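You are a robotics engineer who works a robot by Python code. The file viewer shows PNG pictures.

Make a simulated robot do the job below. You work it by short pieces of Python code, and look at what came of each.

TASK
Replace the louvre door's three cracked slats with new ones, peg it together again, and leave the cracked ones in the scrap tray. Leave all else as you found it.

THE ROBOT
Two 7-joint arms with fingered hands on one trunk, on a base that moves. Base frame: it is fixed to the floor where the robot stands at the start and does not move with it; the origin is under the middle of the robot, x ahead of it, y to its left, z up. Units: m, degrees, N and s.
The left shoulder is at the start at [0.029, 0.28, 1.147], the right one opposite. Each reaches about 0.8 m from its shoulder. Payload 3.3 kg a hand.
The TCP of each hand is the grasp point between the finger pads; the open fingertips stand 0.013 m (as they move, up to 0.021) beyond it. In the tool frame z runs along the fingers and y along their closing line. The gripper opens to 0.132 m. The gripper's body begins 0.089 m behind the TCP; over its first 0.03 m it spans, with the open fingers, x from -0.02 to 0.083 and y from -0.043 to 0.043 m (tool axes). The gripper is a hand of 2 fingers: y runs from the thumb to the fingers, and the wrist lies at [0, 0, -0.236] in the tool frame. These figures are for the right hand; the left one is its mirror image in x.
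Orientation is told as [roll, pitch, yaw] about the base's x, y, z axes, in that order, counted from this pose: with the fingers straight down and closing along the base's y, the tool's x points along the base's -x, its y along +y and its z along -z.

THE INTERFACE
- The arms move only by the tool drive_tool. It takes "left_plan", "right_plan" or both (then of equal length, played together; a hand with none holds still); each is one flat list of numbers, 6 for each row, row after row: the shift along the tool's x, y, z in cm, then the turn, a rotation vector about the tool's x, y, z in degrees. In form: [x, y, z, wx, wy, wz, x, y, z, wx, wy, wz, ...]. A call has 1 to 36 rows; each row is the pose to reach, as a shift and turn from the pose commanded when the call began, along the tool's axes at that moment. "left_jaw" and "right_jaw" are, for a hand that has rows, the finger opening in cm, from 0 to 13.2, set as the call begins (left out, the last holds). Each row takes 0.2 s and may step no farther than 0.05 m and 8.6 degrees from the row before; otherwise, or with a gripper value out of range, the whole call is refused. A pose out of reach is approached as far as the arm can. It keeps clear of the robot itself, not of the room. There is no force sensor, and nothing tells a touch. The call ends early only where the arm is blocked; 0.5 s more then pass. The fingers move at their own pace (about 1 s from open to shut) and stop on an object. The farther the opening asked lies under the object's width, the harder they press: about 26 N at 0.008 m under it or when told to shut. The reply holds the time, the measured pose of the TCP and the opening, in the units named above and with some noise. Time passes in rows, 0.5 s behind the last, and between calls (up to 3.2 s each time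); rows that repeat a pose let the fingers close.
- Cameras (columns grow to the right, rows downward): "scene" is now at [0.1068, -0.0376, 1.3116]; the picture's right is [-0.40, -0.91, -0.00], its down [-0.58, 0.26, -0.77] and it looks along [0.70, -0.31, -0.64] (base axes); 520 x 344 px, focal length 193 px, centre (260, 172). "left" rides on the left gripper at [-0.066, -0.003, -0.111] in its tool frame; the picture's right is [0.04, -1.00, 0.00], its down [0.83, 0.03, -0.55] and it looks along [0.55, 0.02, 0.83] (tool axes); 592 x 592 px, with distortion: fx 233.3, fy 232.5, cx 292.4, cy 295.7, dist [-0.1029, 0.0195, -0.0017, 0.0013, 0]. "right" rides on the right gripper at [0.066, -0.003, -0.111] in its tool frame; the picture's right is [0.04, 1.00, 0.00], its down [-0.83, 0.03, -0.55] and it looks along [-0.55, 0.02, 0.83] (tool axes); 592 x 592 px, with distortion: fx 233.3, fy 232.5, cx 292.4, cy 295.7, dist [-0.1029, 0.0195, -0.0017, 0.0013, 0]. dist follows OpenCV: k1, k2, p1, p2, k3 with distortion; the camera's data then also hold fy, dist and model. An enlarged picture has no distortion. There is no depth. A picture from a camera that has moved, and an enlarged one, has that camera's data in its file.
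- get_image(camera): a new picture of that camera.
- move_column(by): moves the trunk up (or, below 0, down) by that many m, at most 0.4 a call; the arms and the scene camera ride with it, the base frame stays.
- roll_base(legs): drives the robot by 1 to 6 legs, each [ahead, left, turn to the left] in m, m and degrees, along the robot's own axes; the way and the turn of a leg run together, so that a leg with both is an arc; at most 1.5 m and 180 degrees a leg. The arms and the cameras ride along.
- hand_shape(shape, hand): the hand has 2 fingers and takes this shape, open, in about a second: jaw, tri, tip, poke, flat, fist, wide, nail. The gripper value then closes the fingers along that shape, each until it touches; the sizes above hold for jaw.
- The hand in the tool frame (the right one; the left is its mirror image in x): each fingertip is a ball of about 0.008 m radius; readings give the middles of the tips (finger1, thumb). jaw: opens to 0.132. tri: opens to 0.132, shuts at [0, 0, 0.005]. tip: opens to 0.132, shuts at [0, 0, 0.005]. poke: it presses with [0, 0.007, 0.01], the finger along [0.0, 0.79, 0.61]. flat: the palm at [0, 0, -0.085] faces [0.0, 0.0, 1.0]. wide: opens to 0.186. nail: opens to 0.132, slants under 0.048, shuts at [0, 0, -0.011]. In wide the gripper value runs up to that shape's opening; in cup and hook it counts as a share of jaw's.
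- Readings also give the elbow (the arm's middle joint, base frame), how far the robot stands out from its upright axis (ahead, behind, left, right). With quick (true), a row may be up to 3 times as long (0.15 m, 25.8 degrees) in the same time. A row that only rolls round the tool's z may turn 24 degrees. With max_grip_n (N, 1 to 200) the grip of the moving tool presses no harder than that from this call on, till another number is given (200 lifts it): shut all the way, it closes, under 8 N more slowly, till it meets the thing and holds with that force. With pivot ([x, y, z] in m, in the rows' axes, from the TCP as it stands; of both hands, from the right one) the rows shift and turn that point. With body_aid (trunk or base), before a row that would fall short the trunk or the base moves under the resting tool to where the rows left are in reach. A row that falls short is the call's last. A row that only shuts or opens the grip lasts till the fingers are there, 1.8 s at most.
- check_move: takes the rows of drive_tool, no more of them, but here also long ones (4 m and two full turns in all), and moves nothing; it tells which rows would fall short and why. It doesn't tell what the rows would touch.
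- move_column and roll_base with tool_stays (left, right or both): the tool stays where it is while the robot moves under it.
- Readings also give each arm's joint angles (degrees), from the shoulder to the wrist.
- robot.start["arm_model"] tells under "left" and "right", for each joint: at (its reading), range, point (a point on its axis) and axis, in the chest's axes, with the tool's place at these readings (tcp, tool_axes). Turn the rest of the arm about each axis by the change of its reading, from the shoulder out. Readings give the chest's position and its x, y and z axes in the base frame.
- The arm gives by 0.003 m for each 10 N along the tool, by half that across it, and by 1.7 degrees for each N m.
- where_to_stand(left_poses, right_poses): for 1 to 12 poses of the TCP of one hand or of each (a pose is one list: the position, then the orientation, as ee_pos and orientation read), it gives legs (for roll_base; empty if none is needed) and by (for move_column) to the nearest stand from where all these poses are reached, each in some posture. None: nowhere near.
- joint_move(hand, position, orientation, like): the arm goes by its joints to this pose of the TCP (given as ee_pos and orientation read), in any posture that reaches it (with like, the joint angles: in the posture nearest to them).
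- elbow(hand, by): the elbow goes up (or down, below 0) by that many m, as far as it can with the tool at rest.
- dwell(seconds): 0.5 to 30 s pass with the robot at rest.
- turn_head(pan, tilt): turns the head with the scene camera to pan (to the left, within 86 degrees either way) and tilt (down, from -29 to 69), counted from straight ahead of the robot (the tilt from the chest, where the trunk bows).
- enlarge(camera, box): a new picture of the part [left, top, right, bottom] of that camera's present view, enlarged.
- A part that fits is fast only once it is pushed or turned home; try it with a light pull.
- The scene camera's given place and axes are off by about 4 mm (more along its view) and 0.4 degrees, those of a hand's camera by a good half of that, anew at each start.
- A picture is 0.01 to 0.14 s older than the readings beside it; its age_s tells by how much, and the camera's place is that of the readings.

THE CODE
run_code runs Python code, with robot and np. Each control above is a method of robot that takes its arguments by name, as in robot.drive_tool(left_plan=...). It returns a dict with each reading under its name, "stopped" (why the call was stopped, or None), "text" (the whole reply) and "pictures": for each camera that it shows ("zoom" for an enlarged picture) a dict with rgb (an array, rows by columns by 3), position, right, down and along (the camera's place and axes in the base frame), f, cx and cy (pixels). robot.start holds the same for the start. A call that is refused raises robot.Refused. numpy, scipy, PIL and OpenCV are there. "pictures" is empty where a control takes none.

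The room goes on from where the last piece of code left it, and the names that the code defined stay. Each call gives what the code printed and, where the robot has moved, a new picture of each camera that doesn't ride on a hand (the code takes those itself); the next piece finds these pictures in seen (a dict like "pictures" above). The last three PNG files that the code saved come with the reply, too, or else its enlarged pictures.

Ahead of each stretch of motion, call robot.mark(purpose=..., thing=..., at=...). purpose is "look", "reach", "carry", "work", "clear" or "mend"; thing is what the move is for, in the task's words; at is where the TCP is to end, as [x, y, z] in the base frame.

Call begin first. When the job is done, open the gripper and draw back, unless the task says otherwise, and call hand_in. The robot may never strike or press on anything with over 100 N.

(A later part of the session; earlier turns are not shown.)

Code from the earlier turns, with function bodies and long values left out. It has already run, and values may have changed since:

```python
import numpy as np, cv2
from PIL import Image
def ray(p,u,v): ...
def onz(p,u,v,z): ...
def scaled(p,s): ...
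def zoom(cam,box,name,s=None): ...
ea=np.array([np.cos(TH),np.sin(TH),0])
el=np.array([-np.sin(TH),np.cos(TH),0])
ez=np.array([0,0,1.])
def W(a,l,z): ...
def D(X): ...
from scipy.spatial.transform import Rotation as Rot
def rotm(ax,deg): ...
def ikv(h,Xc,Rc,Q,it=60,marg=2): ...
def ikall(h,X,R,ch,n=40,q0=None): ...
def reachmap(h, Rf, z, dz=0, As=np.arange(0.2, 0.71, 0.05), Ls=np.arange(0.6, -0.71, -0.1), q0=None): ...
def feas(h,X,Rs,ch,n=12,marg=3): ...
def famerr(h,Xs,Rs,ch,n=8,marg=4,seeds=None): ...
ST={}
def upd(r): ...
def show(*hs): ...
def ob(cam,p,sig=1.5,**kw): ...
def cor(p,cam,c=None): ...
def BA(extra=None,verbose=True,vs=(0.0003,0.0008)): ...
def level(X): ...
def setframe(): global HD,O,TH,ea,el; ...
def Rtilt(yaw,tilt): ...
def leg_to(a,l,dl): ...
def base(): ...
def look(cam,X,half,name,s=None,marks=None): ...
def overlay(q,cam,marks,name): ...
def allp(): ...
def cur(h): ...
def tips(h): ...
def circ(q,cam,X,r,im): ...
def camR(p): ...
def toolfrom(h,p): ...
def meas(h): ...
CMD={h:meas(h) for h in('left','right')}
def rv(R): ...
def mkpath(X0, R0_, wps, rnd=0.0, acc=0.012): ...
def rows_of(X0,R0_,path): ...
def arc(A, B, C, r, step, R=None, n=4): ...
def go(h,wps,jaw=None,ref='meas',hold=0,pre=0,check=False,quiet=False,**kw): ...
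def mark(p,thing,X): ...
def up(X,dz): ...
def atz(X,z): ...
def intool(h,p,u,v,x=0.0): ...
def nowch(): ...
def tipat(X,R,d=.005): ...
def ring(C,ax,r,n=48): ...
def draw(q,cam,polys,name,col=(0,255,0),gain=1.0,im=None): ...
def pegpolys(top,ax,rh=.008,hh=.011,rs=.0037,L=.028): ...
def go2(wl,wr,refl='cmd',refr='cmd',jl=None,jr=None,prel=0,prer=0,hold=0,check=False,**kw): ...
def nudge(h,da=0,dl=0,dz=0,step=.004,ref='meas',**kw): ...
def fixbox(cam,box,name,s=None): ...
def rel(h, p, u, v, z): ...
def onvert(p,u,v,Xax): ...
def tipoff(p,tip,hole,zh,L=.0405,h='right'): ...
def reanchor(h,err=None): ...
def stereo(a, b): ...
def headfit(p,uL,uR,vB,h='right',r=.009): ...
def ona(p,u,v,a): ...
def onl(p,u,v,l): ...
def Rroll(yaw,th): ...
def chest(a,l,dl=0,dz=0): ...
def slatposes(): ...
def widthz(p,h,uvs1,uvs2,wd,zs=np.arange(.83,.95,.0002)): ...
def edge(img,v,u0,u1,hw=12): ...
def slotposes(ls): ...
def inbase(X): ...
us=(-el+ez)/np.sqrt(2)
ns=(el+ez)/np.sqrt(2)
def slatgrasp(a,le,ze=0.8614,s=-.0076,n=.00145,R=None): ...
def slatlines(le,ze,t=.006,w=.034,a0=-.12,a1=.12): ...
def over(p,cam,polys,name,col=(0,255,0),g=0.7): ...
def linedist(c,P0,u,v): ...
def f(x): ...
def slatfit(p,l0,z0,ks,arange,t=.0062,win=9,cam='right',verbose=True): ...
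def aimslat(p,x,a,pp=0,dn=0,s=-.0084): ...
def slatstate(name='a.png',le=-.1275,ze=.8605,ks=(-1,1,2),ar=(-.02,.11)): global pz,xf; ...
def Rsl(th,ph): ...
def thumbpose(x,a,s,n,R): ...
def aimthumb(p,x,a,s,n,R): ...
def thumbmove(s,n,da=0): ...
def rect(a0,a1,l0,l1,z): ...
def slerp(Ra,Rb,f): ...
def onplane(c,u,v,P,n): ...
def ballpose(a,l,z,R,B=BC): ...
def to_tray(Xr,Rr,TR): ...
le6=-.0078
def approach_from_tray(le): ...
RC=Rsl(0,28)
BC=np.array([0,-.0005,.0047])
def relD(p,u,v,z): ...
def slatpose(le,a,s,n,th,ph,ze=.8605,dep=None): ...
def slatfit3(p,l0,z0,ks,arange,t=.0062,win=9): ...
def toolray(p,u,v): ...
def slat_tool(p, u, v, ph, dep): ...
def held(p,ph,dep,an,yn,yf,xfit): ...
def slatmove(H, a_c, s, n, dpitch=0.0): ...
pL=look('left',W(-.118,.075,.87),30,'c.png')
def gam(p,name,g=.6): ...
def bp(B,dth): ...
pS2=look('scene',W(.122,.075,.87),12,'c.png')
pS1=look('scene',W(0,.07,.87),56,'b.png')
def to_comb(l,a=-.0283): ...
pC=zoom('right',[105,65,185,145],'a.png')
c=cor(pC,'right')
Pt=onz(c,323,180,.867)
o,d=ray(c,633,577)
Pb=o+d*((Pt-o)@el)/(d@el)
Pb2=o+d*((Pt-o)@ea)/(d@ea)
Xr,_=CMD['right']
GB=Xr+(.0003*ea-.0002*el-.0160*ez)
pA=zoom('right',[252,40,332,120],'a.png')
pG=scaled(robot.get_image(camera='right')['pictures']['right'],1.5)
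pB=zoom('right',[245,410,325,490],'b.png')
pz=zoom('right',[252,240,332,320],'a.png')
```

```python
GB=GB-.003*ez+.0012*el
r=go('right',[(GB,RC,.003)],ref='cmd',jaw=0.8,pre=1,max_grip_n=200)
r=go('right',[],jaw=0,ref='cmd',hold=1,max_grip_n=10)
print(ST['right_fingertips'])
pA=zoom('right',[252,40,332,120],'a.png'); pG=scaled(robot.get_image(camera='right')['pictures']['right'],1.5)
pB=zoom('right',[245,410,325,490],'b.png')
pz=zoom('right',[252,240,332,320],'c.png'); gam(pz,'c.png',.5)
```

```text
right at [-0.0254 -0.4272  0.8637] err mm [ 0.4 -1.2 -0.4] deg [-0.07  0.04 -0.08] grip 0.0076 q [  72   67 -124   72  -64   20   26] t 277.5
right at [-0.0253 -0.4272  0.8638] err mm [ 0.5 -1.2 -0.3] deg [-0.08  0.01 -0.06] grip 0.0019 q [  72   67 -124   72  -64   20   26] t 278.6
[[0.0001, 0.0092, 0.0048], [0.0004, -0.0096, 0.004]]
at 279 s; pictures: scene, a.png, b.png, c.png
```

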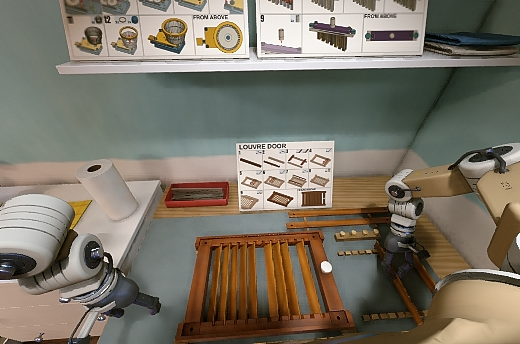

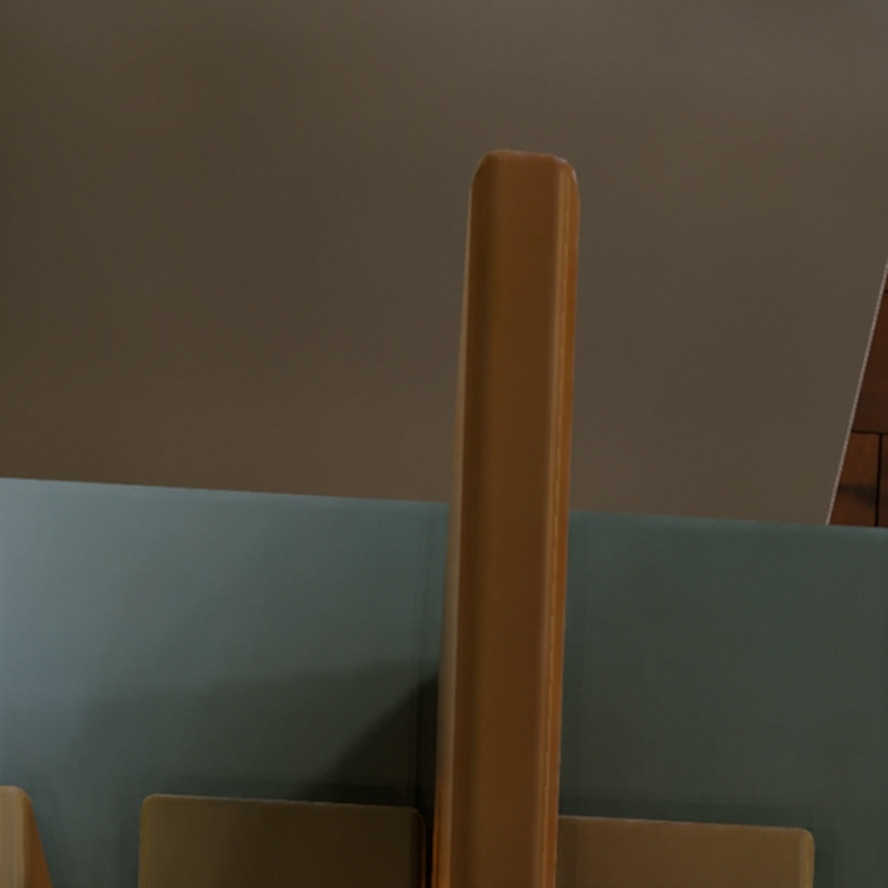

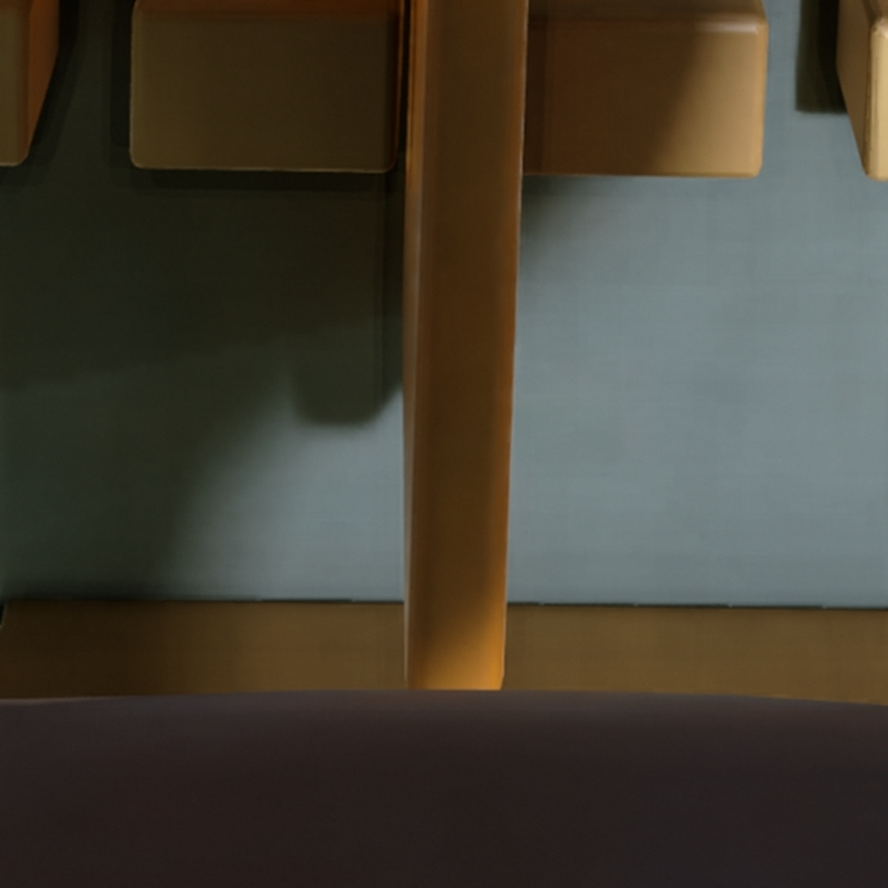

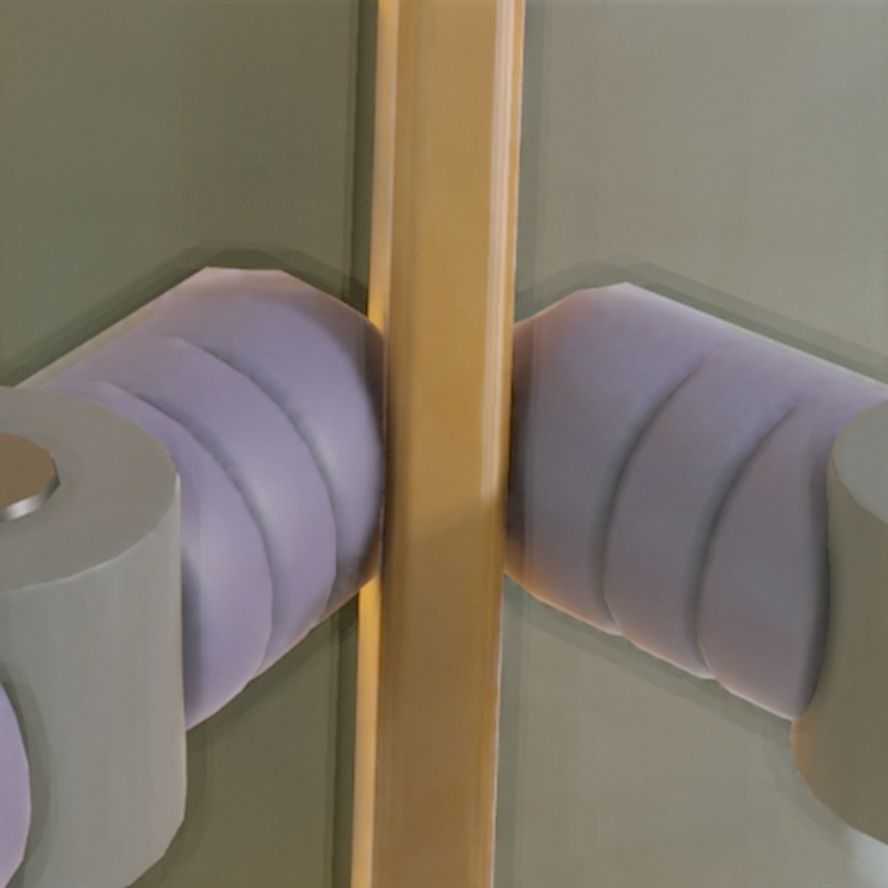

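```python
PI6,RI=slatpose(le6,.002,.0125,.0035,33,28,ze=.8600,dep=.0047)
PI6=PI6+.0015*ez+.001*el-.001*ea
w=[(up(GB,.018),RC,.008),(up(GB,.06),RC,.025),(up(GB,.078)+.03*el+.004*ea,slerp(RC,RI,.1),.03),(PI6+.045*ez-.06*el,RI,.045),(PI6+.02*ez-.015*el,RI,.025),(PI6,RI,.01)]
mark('carry','new slat',PI6-.022*us)
r=go('right',w,ref='cmd',hold=2)
def held2(p,ph,yn,yf,xfit,dep=.0067,an=-.120):
    X,R=toolfrom('right',p); uS=Rsl(0,ph).T@ez; ax=Rsl(0,ph).T@ea; out=[]
    for a,y in ((an,yn),(an+.24,yf)):
        t=BC+dep*uS+a*ax; t[1]=y; b=X+R@(t-.034*uS); aa=D(b)[0]
        d=b-W(aa,xfit[0]+xfit[2]*aa,xfit[1]+xfit[3]*aa); out.append([aa,d@us,d@ns])
    return np.array(out)*1e3
pz=zoom('right',[162,130,422,470],'x.png'); x4=slatfit3(pz,le6,.8605,(-2,-1,1,2),(-.11,.11))
pA2=zoom('right',[252,40,332,120],'a.png'); pB2=zoom('right',[245,410,325,490],'y.png')
im=np.hstack([pA2['rgb'],pB2['rgb']]); Image.fromarray(im).save('a.png')
def ends(l):
    global pS1,pS2,pL
    pS1=look('scene',W(-.118,l,.868),12,'b.png'); pS2=look('scene',W(.122,l,.868),12,'b.png')
    Image.fromarray((np.clip((np.vstack([pS1['rgb'],pS2['rgb']])/255.)**.6,0,1)*255).astype(np.uint8)).save('b.png')
    pL=look('left',W(-.118,l,.868),22,'c.png'); gam(pL,'c.png')
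ends(le6-.005)
```

```text
right at [ 0.0039 -0.0298  0.8976] err mm [ 0.7  0.1 -1.9] deg [-0.22  0.08  0.01] grip 0.0019 q [  68   40 -104   82  -46   27   55] t 283.2
fit [-0.0078  0.8605] yaw,pitch deg [-0.28  0.99] [(-2, 26), (-1, 40), (1, 31), (2, 19)]
at 283 s; pictures: scene, a.png, b.png, c.png
```

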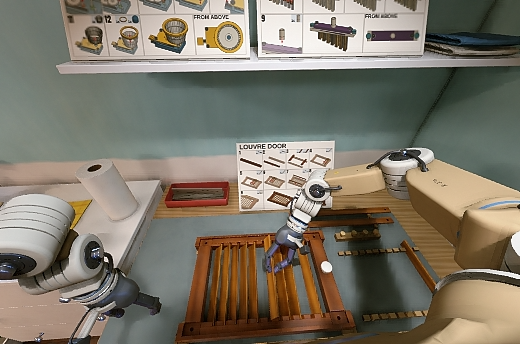

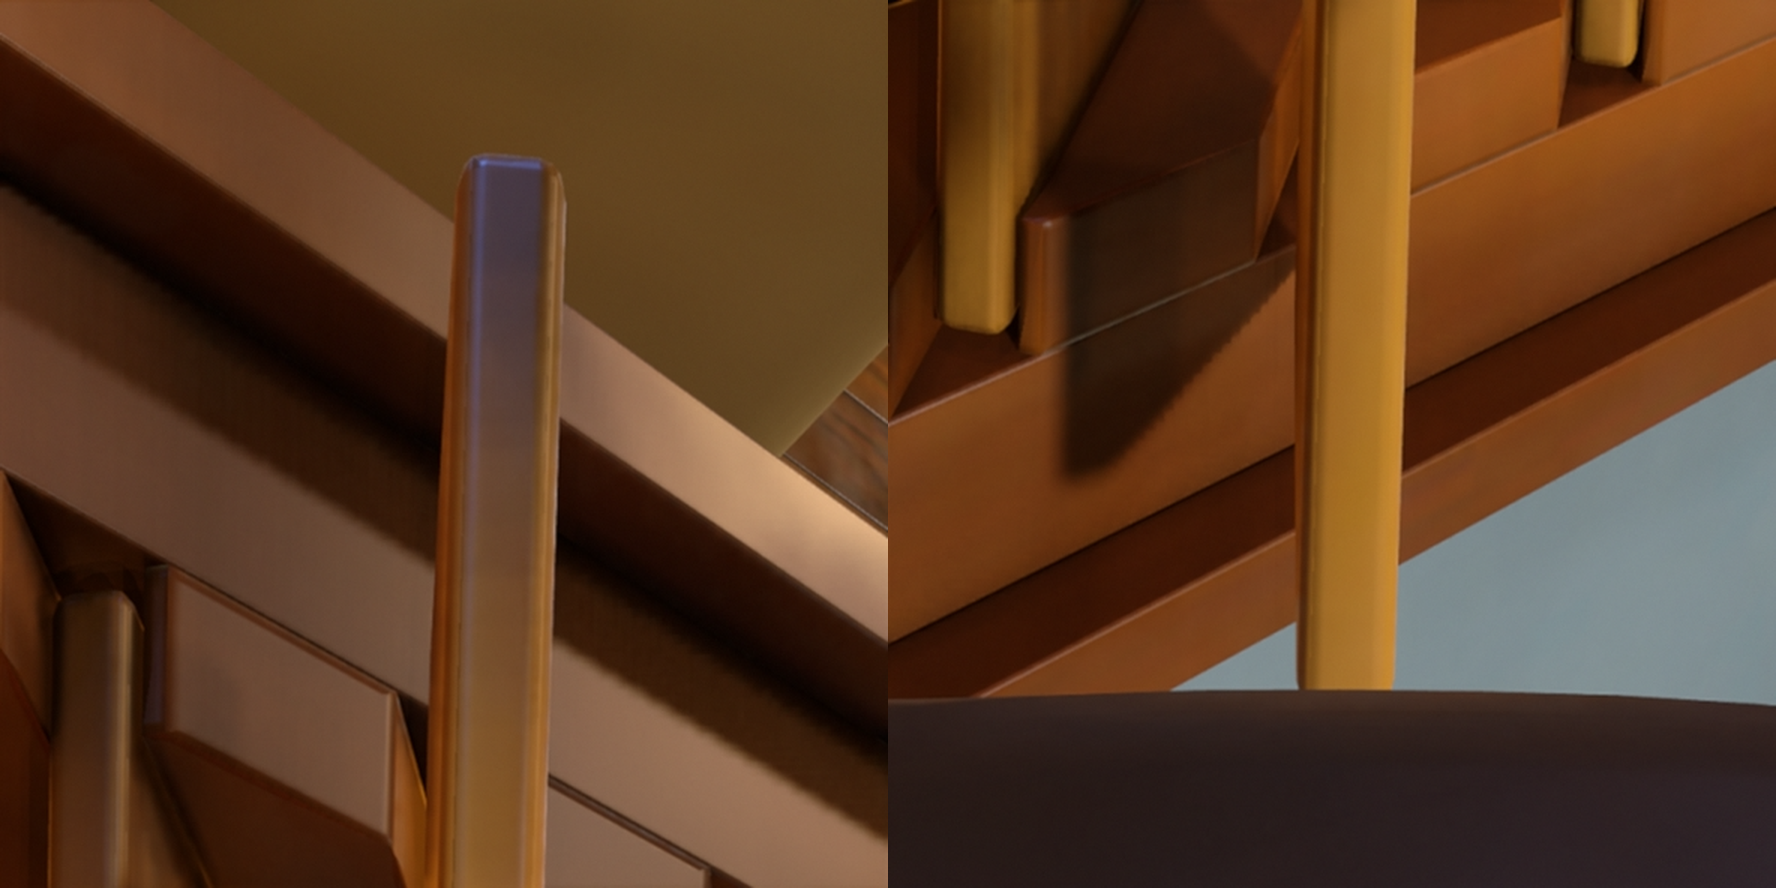

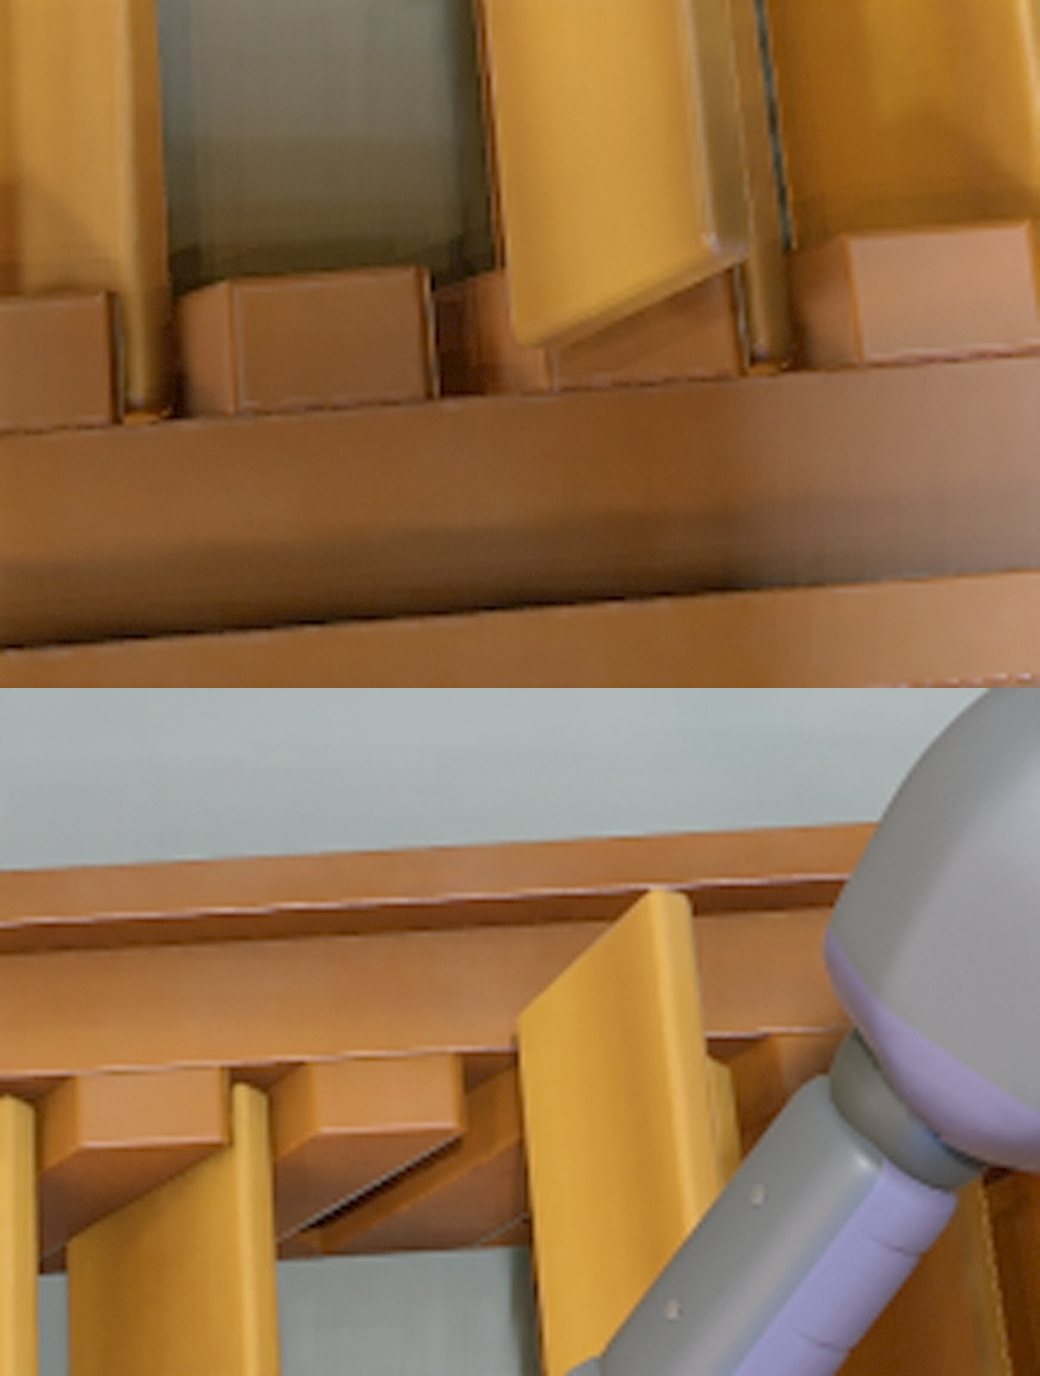

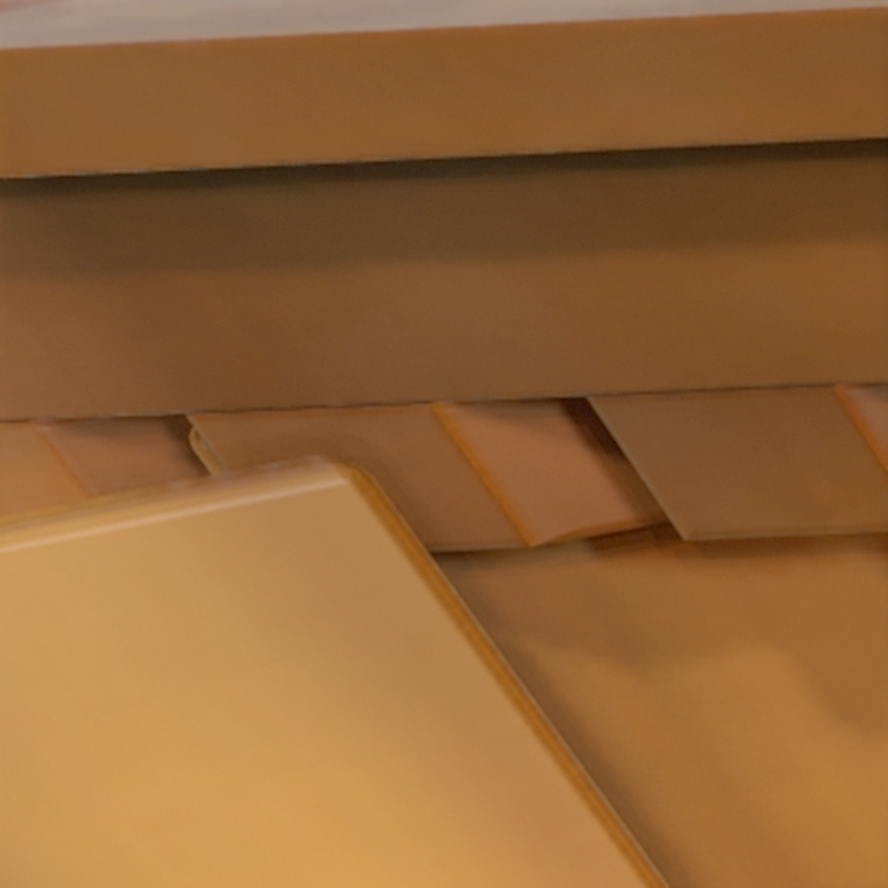

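```python
def nearoff(sc,st,lc,lt):
    d=-stereo((pS1,'scene',sc,st),(pL,'left',lc,lt)); print('corner-tip a,l,z',d.round(1),' s,n',((d[2]-d[1])/2**.5).round(1),((d[2]+d[1])/2**.5).round(1)); return d
def faroff(sc,st,h):
    c=cor(pS2,'scene'); d=(D(onz(c,*sc,.864+h*1e-3))-D(onz(c,*st,.864)))*1e3; print('far corner-tip',d.round(1),' s,n',((d[2]-d[1])/2**.5).round(1),((d[2]+d[1])/2**.5).round(1)); return d
dn_=nearoff((517,343),(436,398),(353,468),(588,397))
df_=faroff((517,331),(463,365),dn_[2])
a=slat_tool(pA2,510,155,28,.0067); b=slat_tool(pB2,460,680,28,.0067); print(a,b)
x4[2:]=0; print(held2(pz,28,a[1]*1e-3,b[1]*1e-3,x4))
```

```text
hole-tip [ -1.57   7.53 -10.54] hole [-0.12   -0.0048  0.8633] [0.0003, 0.0003] [0.0002, 0.0002]
corner-tip a,l,z [ 1.6 -7.5 10.5]  s,n 12.8 2.1
far corner-tip [-1.9 -6.7 10.5]  s,n 12.2 2.7
[-119.9983   -0.2293] [118.4827   1.5394]
[[-118.3761   11.2931    3.9824]
 [ 121.625    10.5664    5.4202]]
at 283 s; pictures: none, as the robot has not moved
```

```python
X0_,R0s=CMD['right']
R_=Rot.from_rotvec(-(.0008/.24)*np.cross(ea,ns)+(.0005/.24)*np.cross(ea,us)).as_matrix()@R0s
B0=X0_+R0s@BC
def sl(ds,dn,da=0,dth=0):
    R=rotm(ea,dth)@R_; return (B0+1e-3*(ds*us+dn*ns+da*ea)-R@BC,R)
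r=go('right',[(*sl(-6.5,-3.9,.3),.003),(*sl(-10,-5.3,.3),.002)],ref='cmd')
pA2=zoom('right',[252,40,332,120],'a.png'); pB2=zoom('right',[245,410,325,490],'y.png')
Image.fromarray(np.hstack([pA2['rgb'],pB2['rgb']])).save('a.png')
ends(le6-.005)
```

```text
right at [ 0.0035 -0.0266  0.8886] err mm [ 0.  -0.  -0.1] deg [-0.24  0.01  0.25] grip 0.0019 q [  67   39 -105   80  -46   27   54] t 284.6
at 285 s; pictures: scene, a.png, b.png, c.png
```

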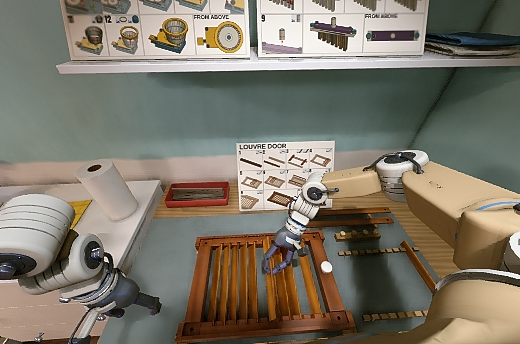

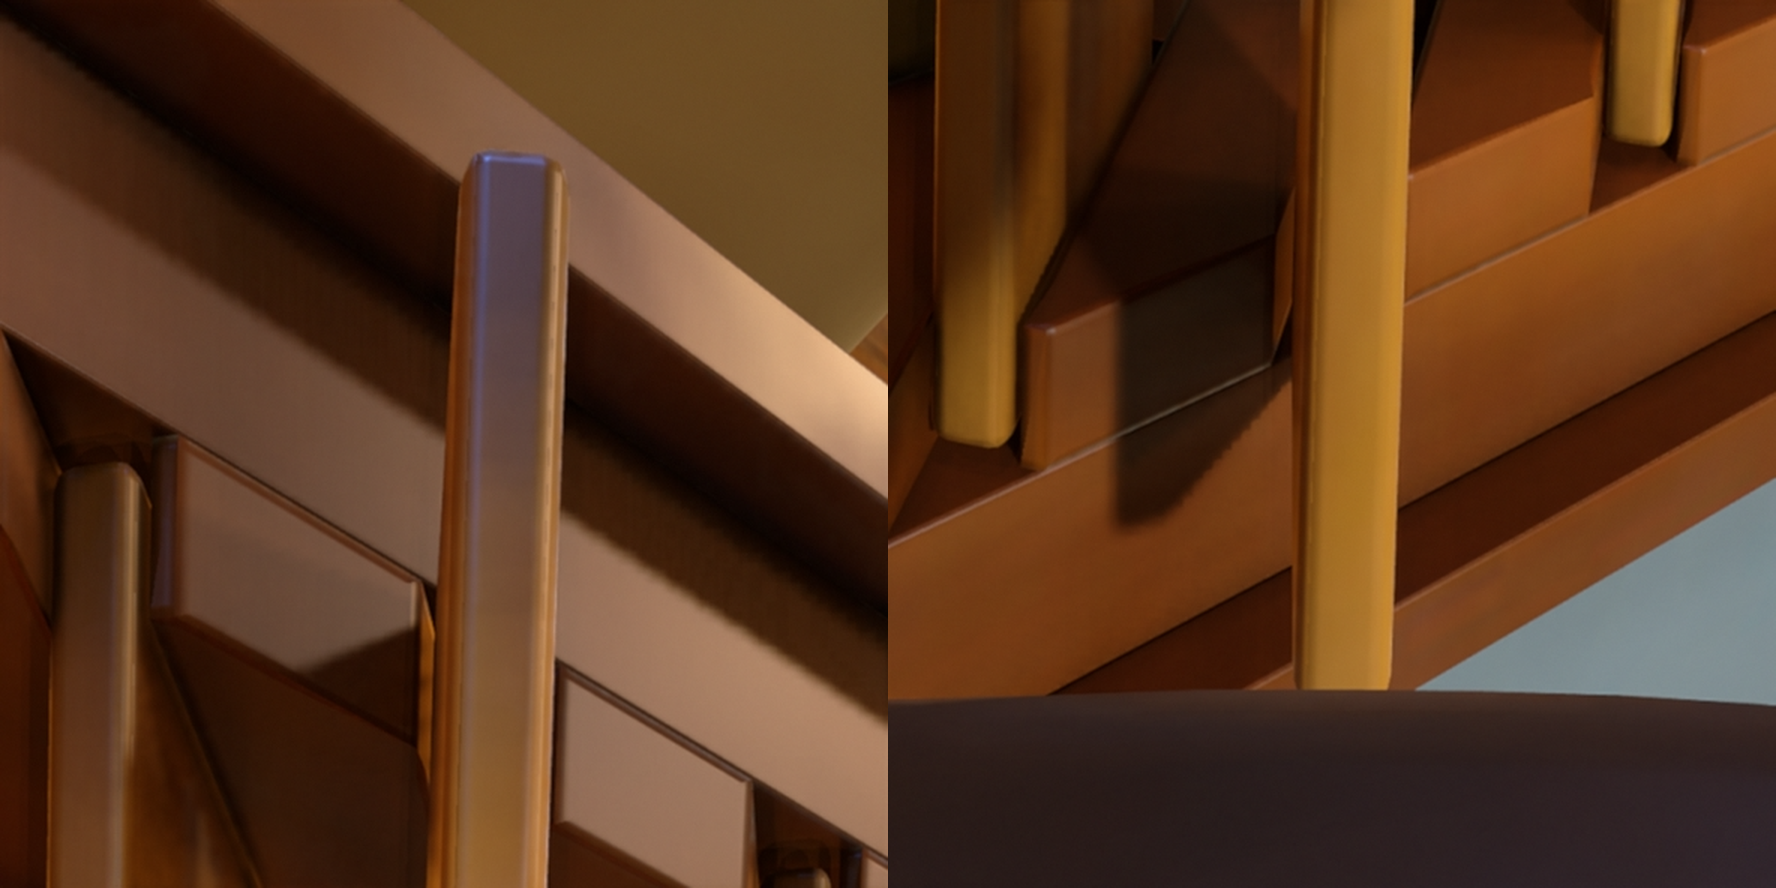

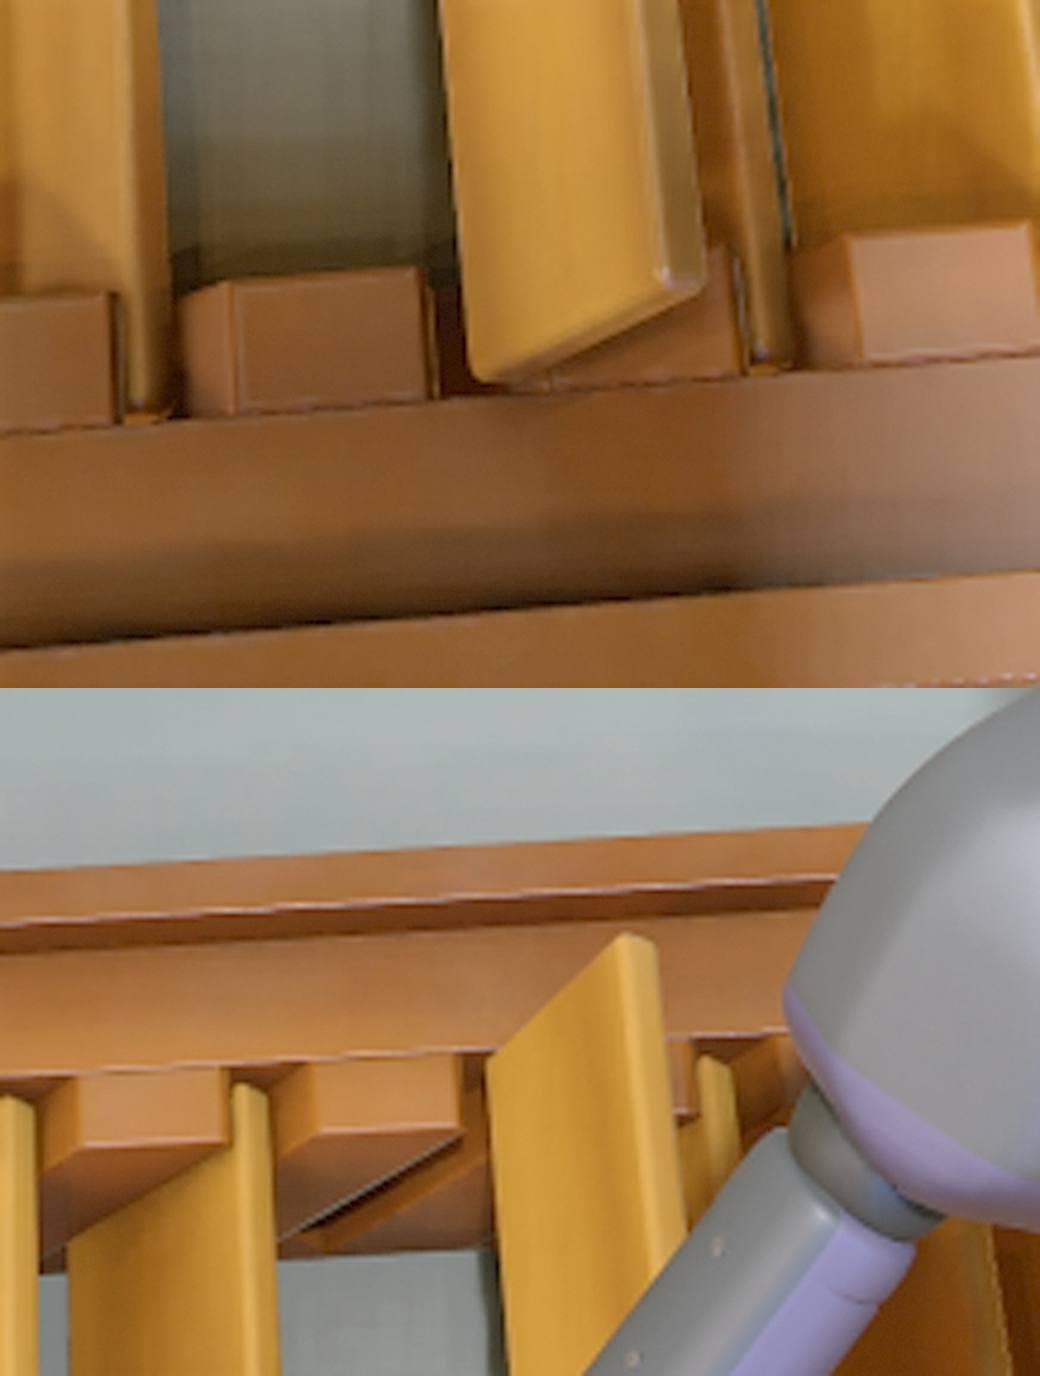

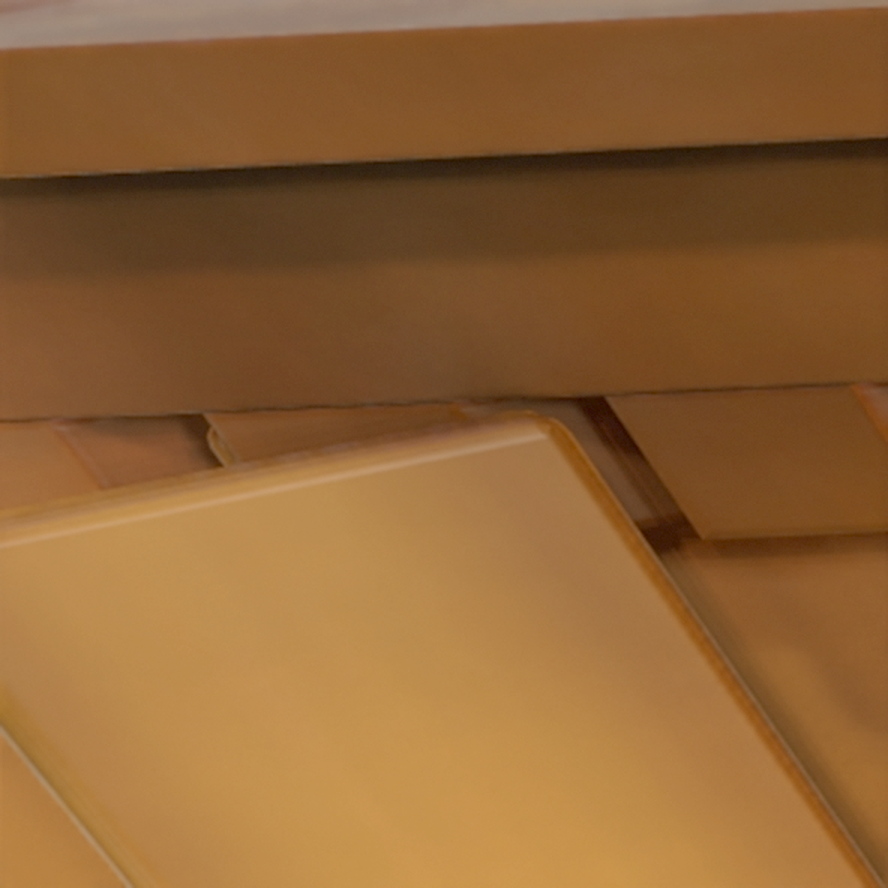

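```python
dn_=nearoff((472,380),(436,398),(555,419),(605,396))
df_=faroff((487,374),(463,365),dn_[2])
```

```text
hole-tip [-1.08  3.5  -1.05] hole [-0.1199 -0.0047  0.8635] [0.0003, 0.0003] [0.0002, 0.0002]
corner-tip a,l,z [ 1.1 -3.5  1.1]  s,n 3.2 -1.7
far corner-tip [-2.1 -2.9  1.1]  s,n 2.8 -1.3
at 285 s; pictures: none, as the robot has not moved
```

```python
r=go('right',[(*sl(-11,-6.6,.7),.002),(*sl(-19,-6.7,.8),.003),(*sl(-24,-7.4,.8),.003)],ref='cmd')
pfull=scaled(robot.get_image(camera='right')['pictures']['right'],1.5); Image.fromarray(pfull['rgb']).save('a.png')
ends(le6-.005)
```

```text
right at [ 0.0038 -0.0212  0.877 ] err mm [-0.2 -3.  -0.3] deg [-0.36  0.03  0.11] grip 0.0019 q [  66   36 -105   77  -45   28   53] t 286.1
at 286 s; pictures: scene, a.png, b.png, c.png
```

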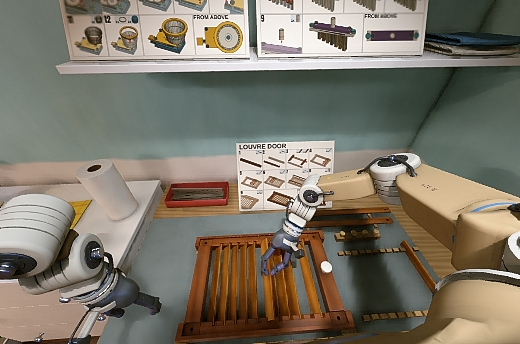

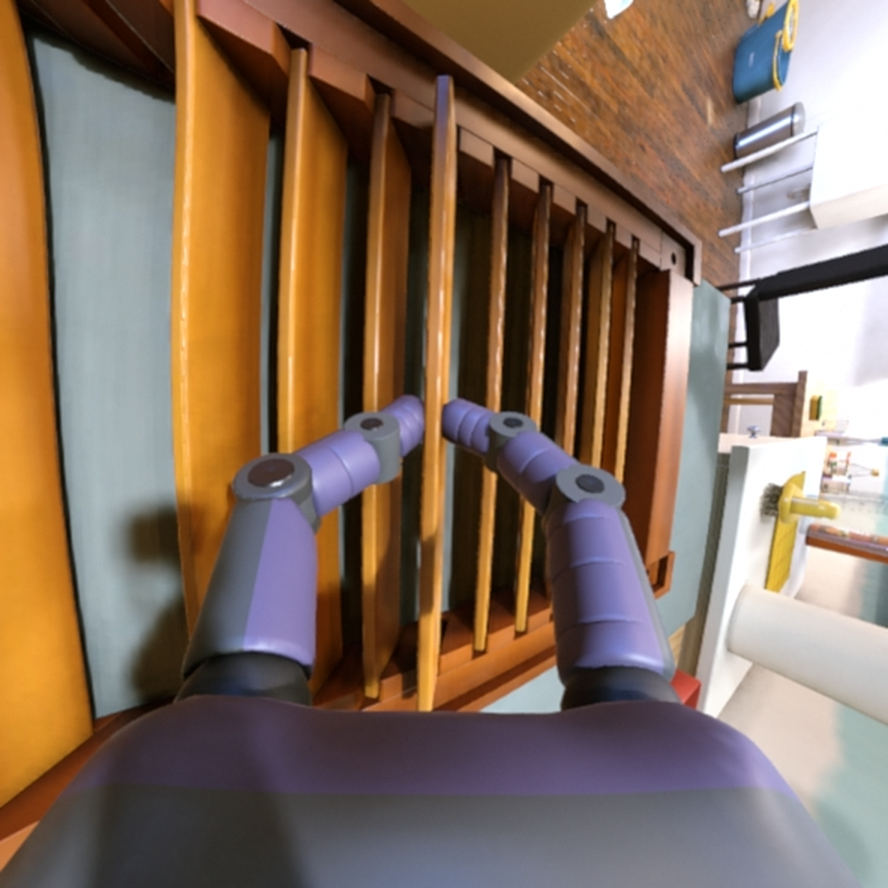

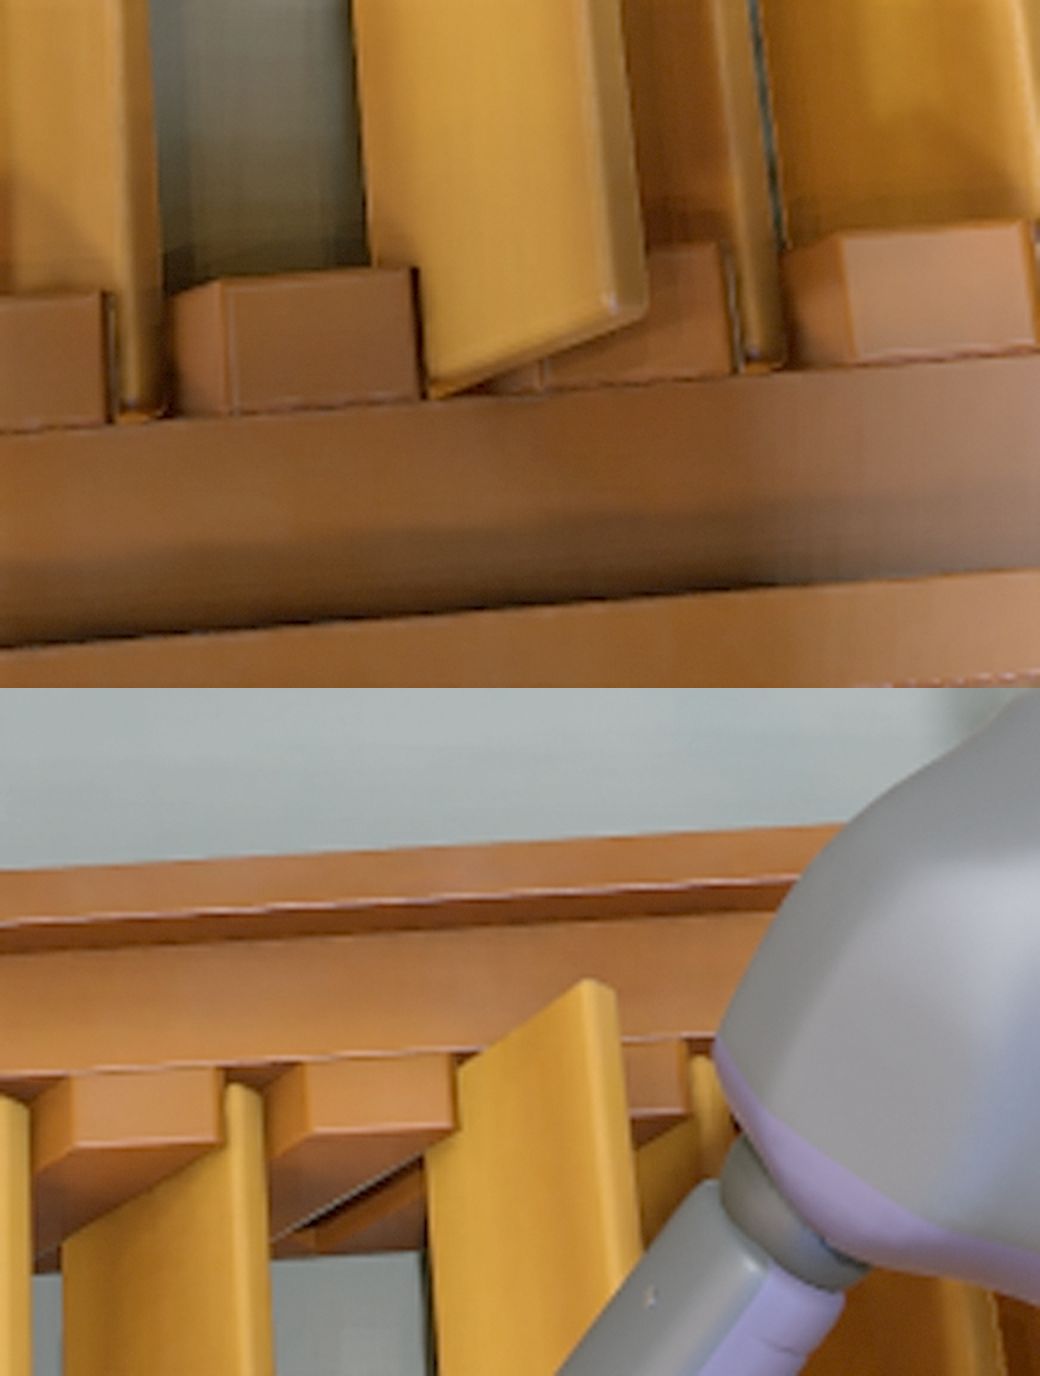

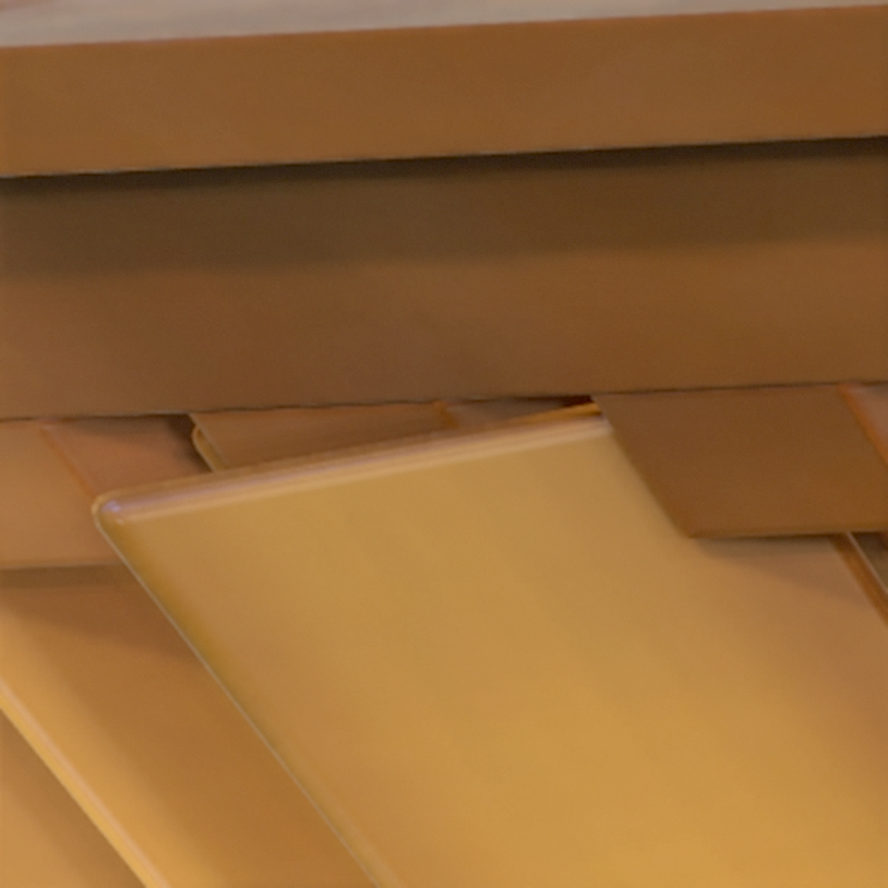

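```python
X0_,R9=CMD['right']
mark('clear','new slat',X0_+.028*us+.008*ns)
r=go('right',[(X0_+.001*us+.0003*ns,R9,.002),(X0_+.012*us+.002*ns,R9,.005),(X0_+.028*us+.008*ns,R9,.008)],ref='cmd',jaw=0.85,pre=3,max_grip_n=200)
pS1=look('scene',W(0,.0,.87),56,'b.png')
pfull=scaled(robot.get_image(camera='right')['pictures']['right'],1.5); Image.fromarray(pfull['rgb']).save('a.png')
RC=Rsl(0,42)
w,T=to_comb(-.5293)
r=go('right',w+[(up(T,-.019),RC,.01)],ref='cmd',check=True)
```

```text
right at [ 0.0037 -0.0318  0.9017] err mm [-0.4  0.5 -1. ] deg [-0.24 -0.01  0.1 ] grip 0.01 q [  68   41 -104   84  -47   27   55] t 288.7
21 right hand would fall short: row 14, 15, 16, 17, 18, 19, 20, 21 (row 14: joint 3, 5 at its end (1 is at the shoulder); short by 0.013 m and 0.0 degrees; another posture of the arm reaches the last pose; with body_aid the robot looks for a place from which the rows are in reach)
right fingertips at the last pose, as now bent (base frame): [[0.755, -0.753, 0.858], [0.759, -0.777, 0.859]]
at 289 s; pictures: scene, b.png, a.png
```

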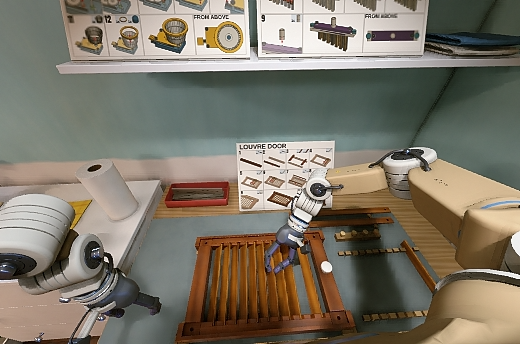

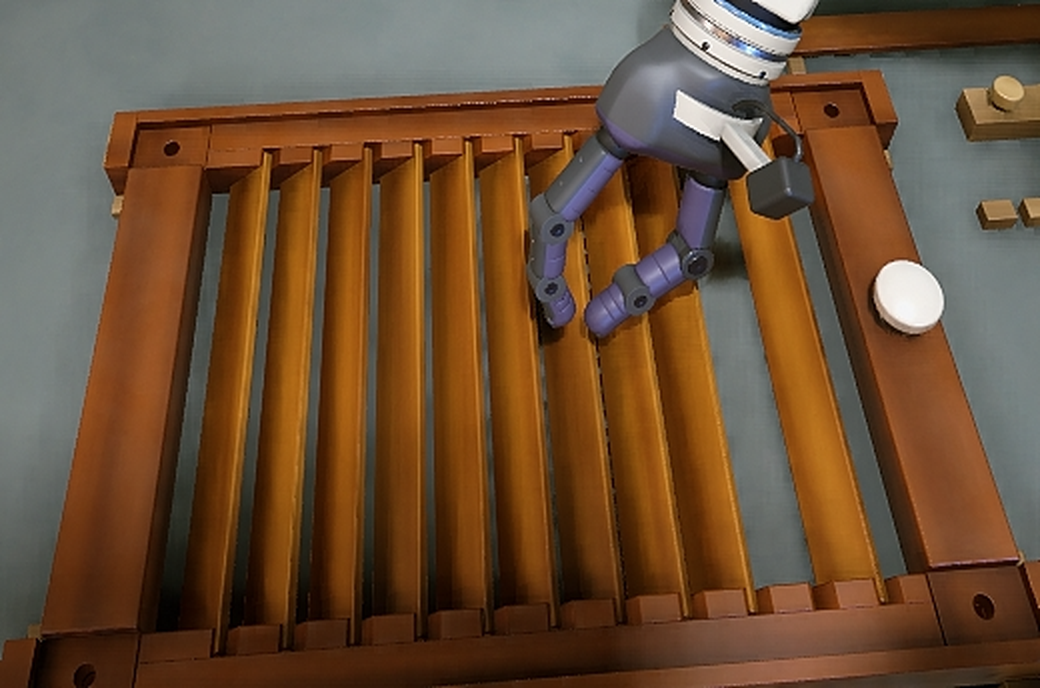

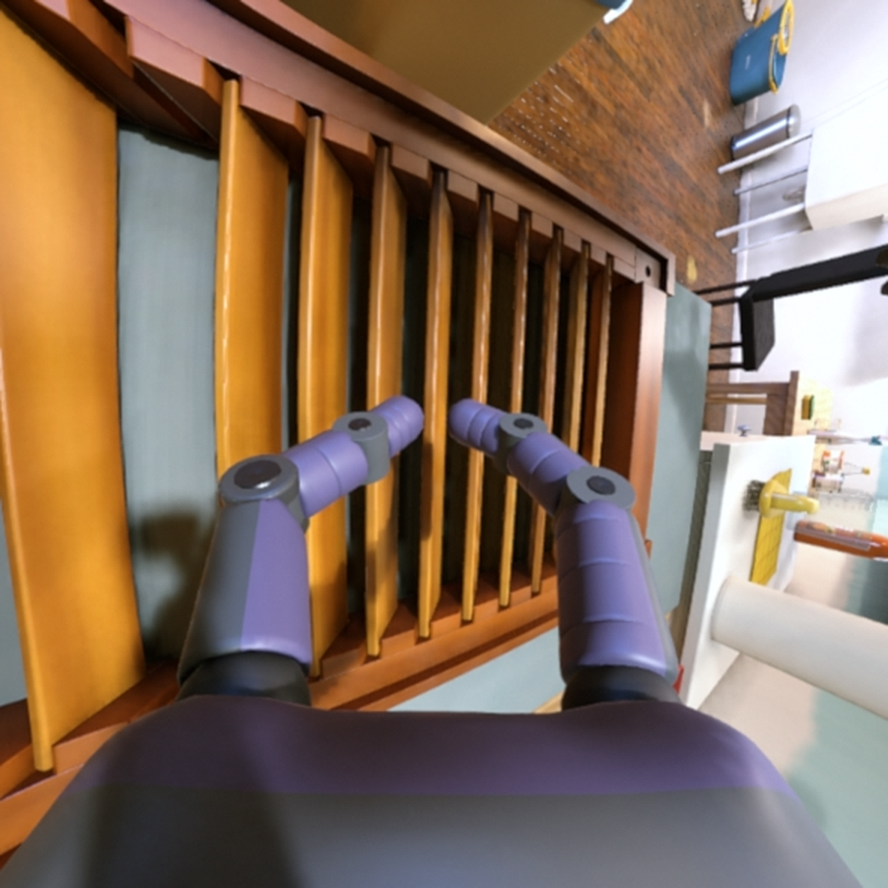

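```python
RC=Rsl(0,28)
w,T=to_comb(-.5290,a=-.0170)
r=go('right',w+[(up(T,-.019),RC,.01)],ref='cmd',check=True)
if 'every row' in r['text']:
    mark('reach','new slat',up(T,-.019))
    r=go('right',w,ref='cmd',jaw=1.2,hold=2)
    print([l for l in r['text'].split('\n') if 'reach' in l or 'short' in l])
    pfull=scaled(robot.get_image(camera='right')['pictures']['right'],1.5); Image.fromarray(pfull['rgb']).save('c.png')
    pA=zoom('right',[252,45,332,125],'a.png'); pB=zoom('right',[245,400,325,480],'b.png')
```

```text
21 every row is in reach
right fingertips at the last pose, as now bent (base frame): [[0.766, -0.751, 0.858], [0.77, -0.775, 0.859]]
right at [-0.0126 -0.5277  0.8826] err mm [ 2.2  0.8 -0.5] deg [-0.14  0.04  0.24] grip 0.01 q [  67   63 -130   42  -66   37    2] t 293.0
[]
at 293 s; pictures: scene, c.png, a.png, b.png
```

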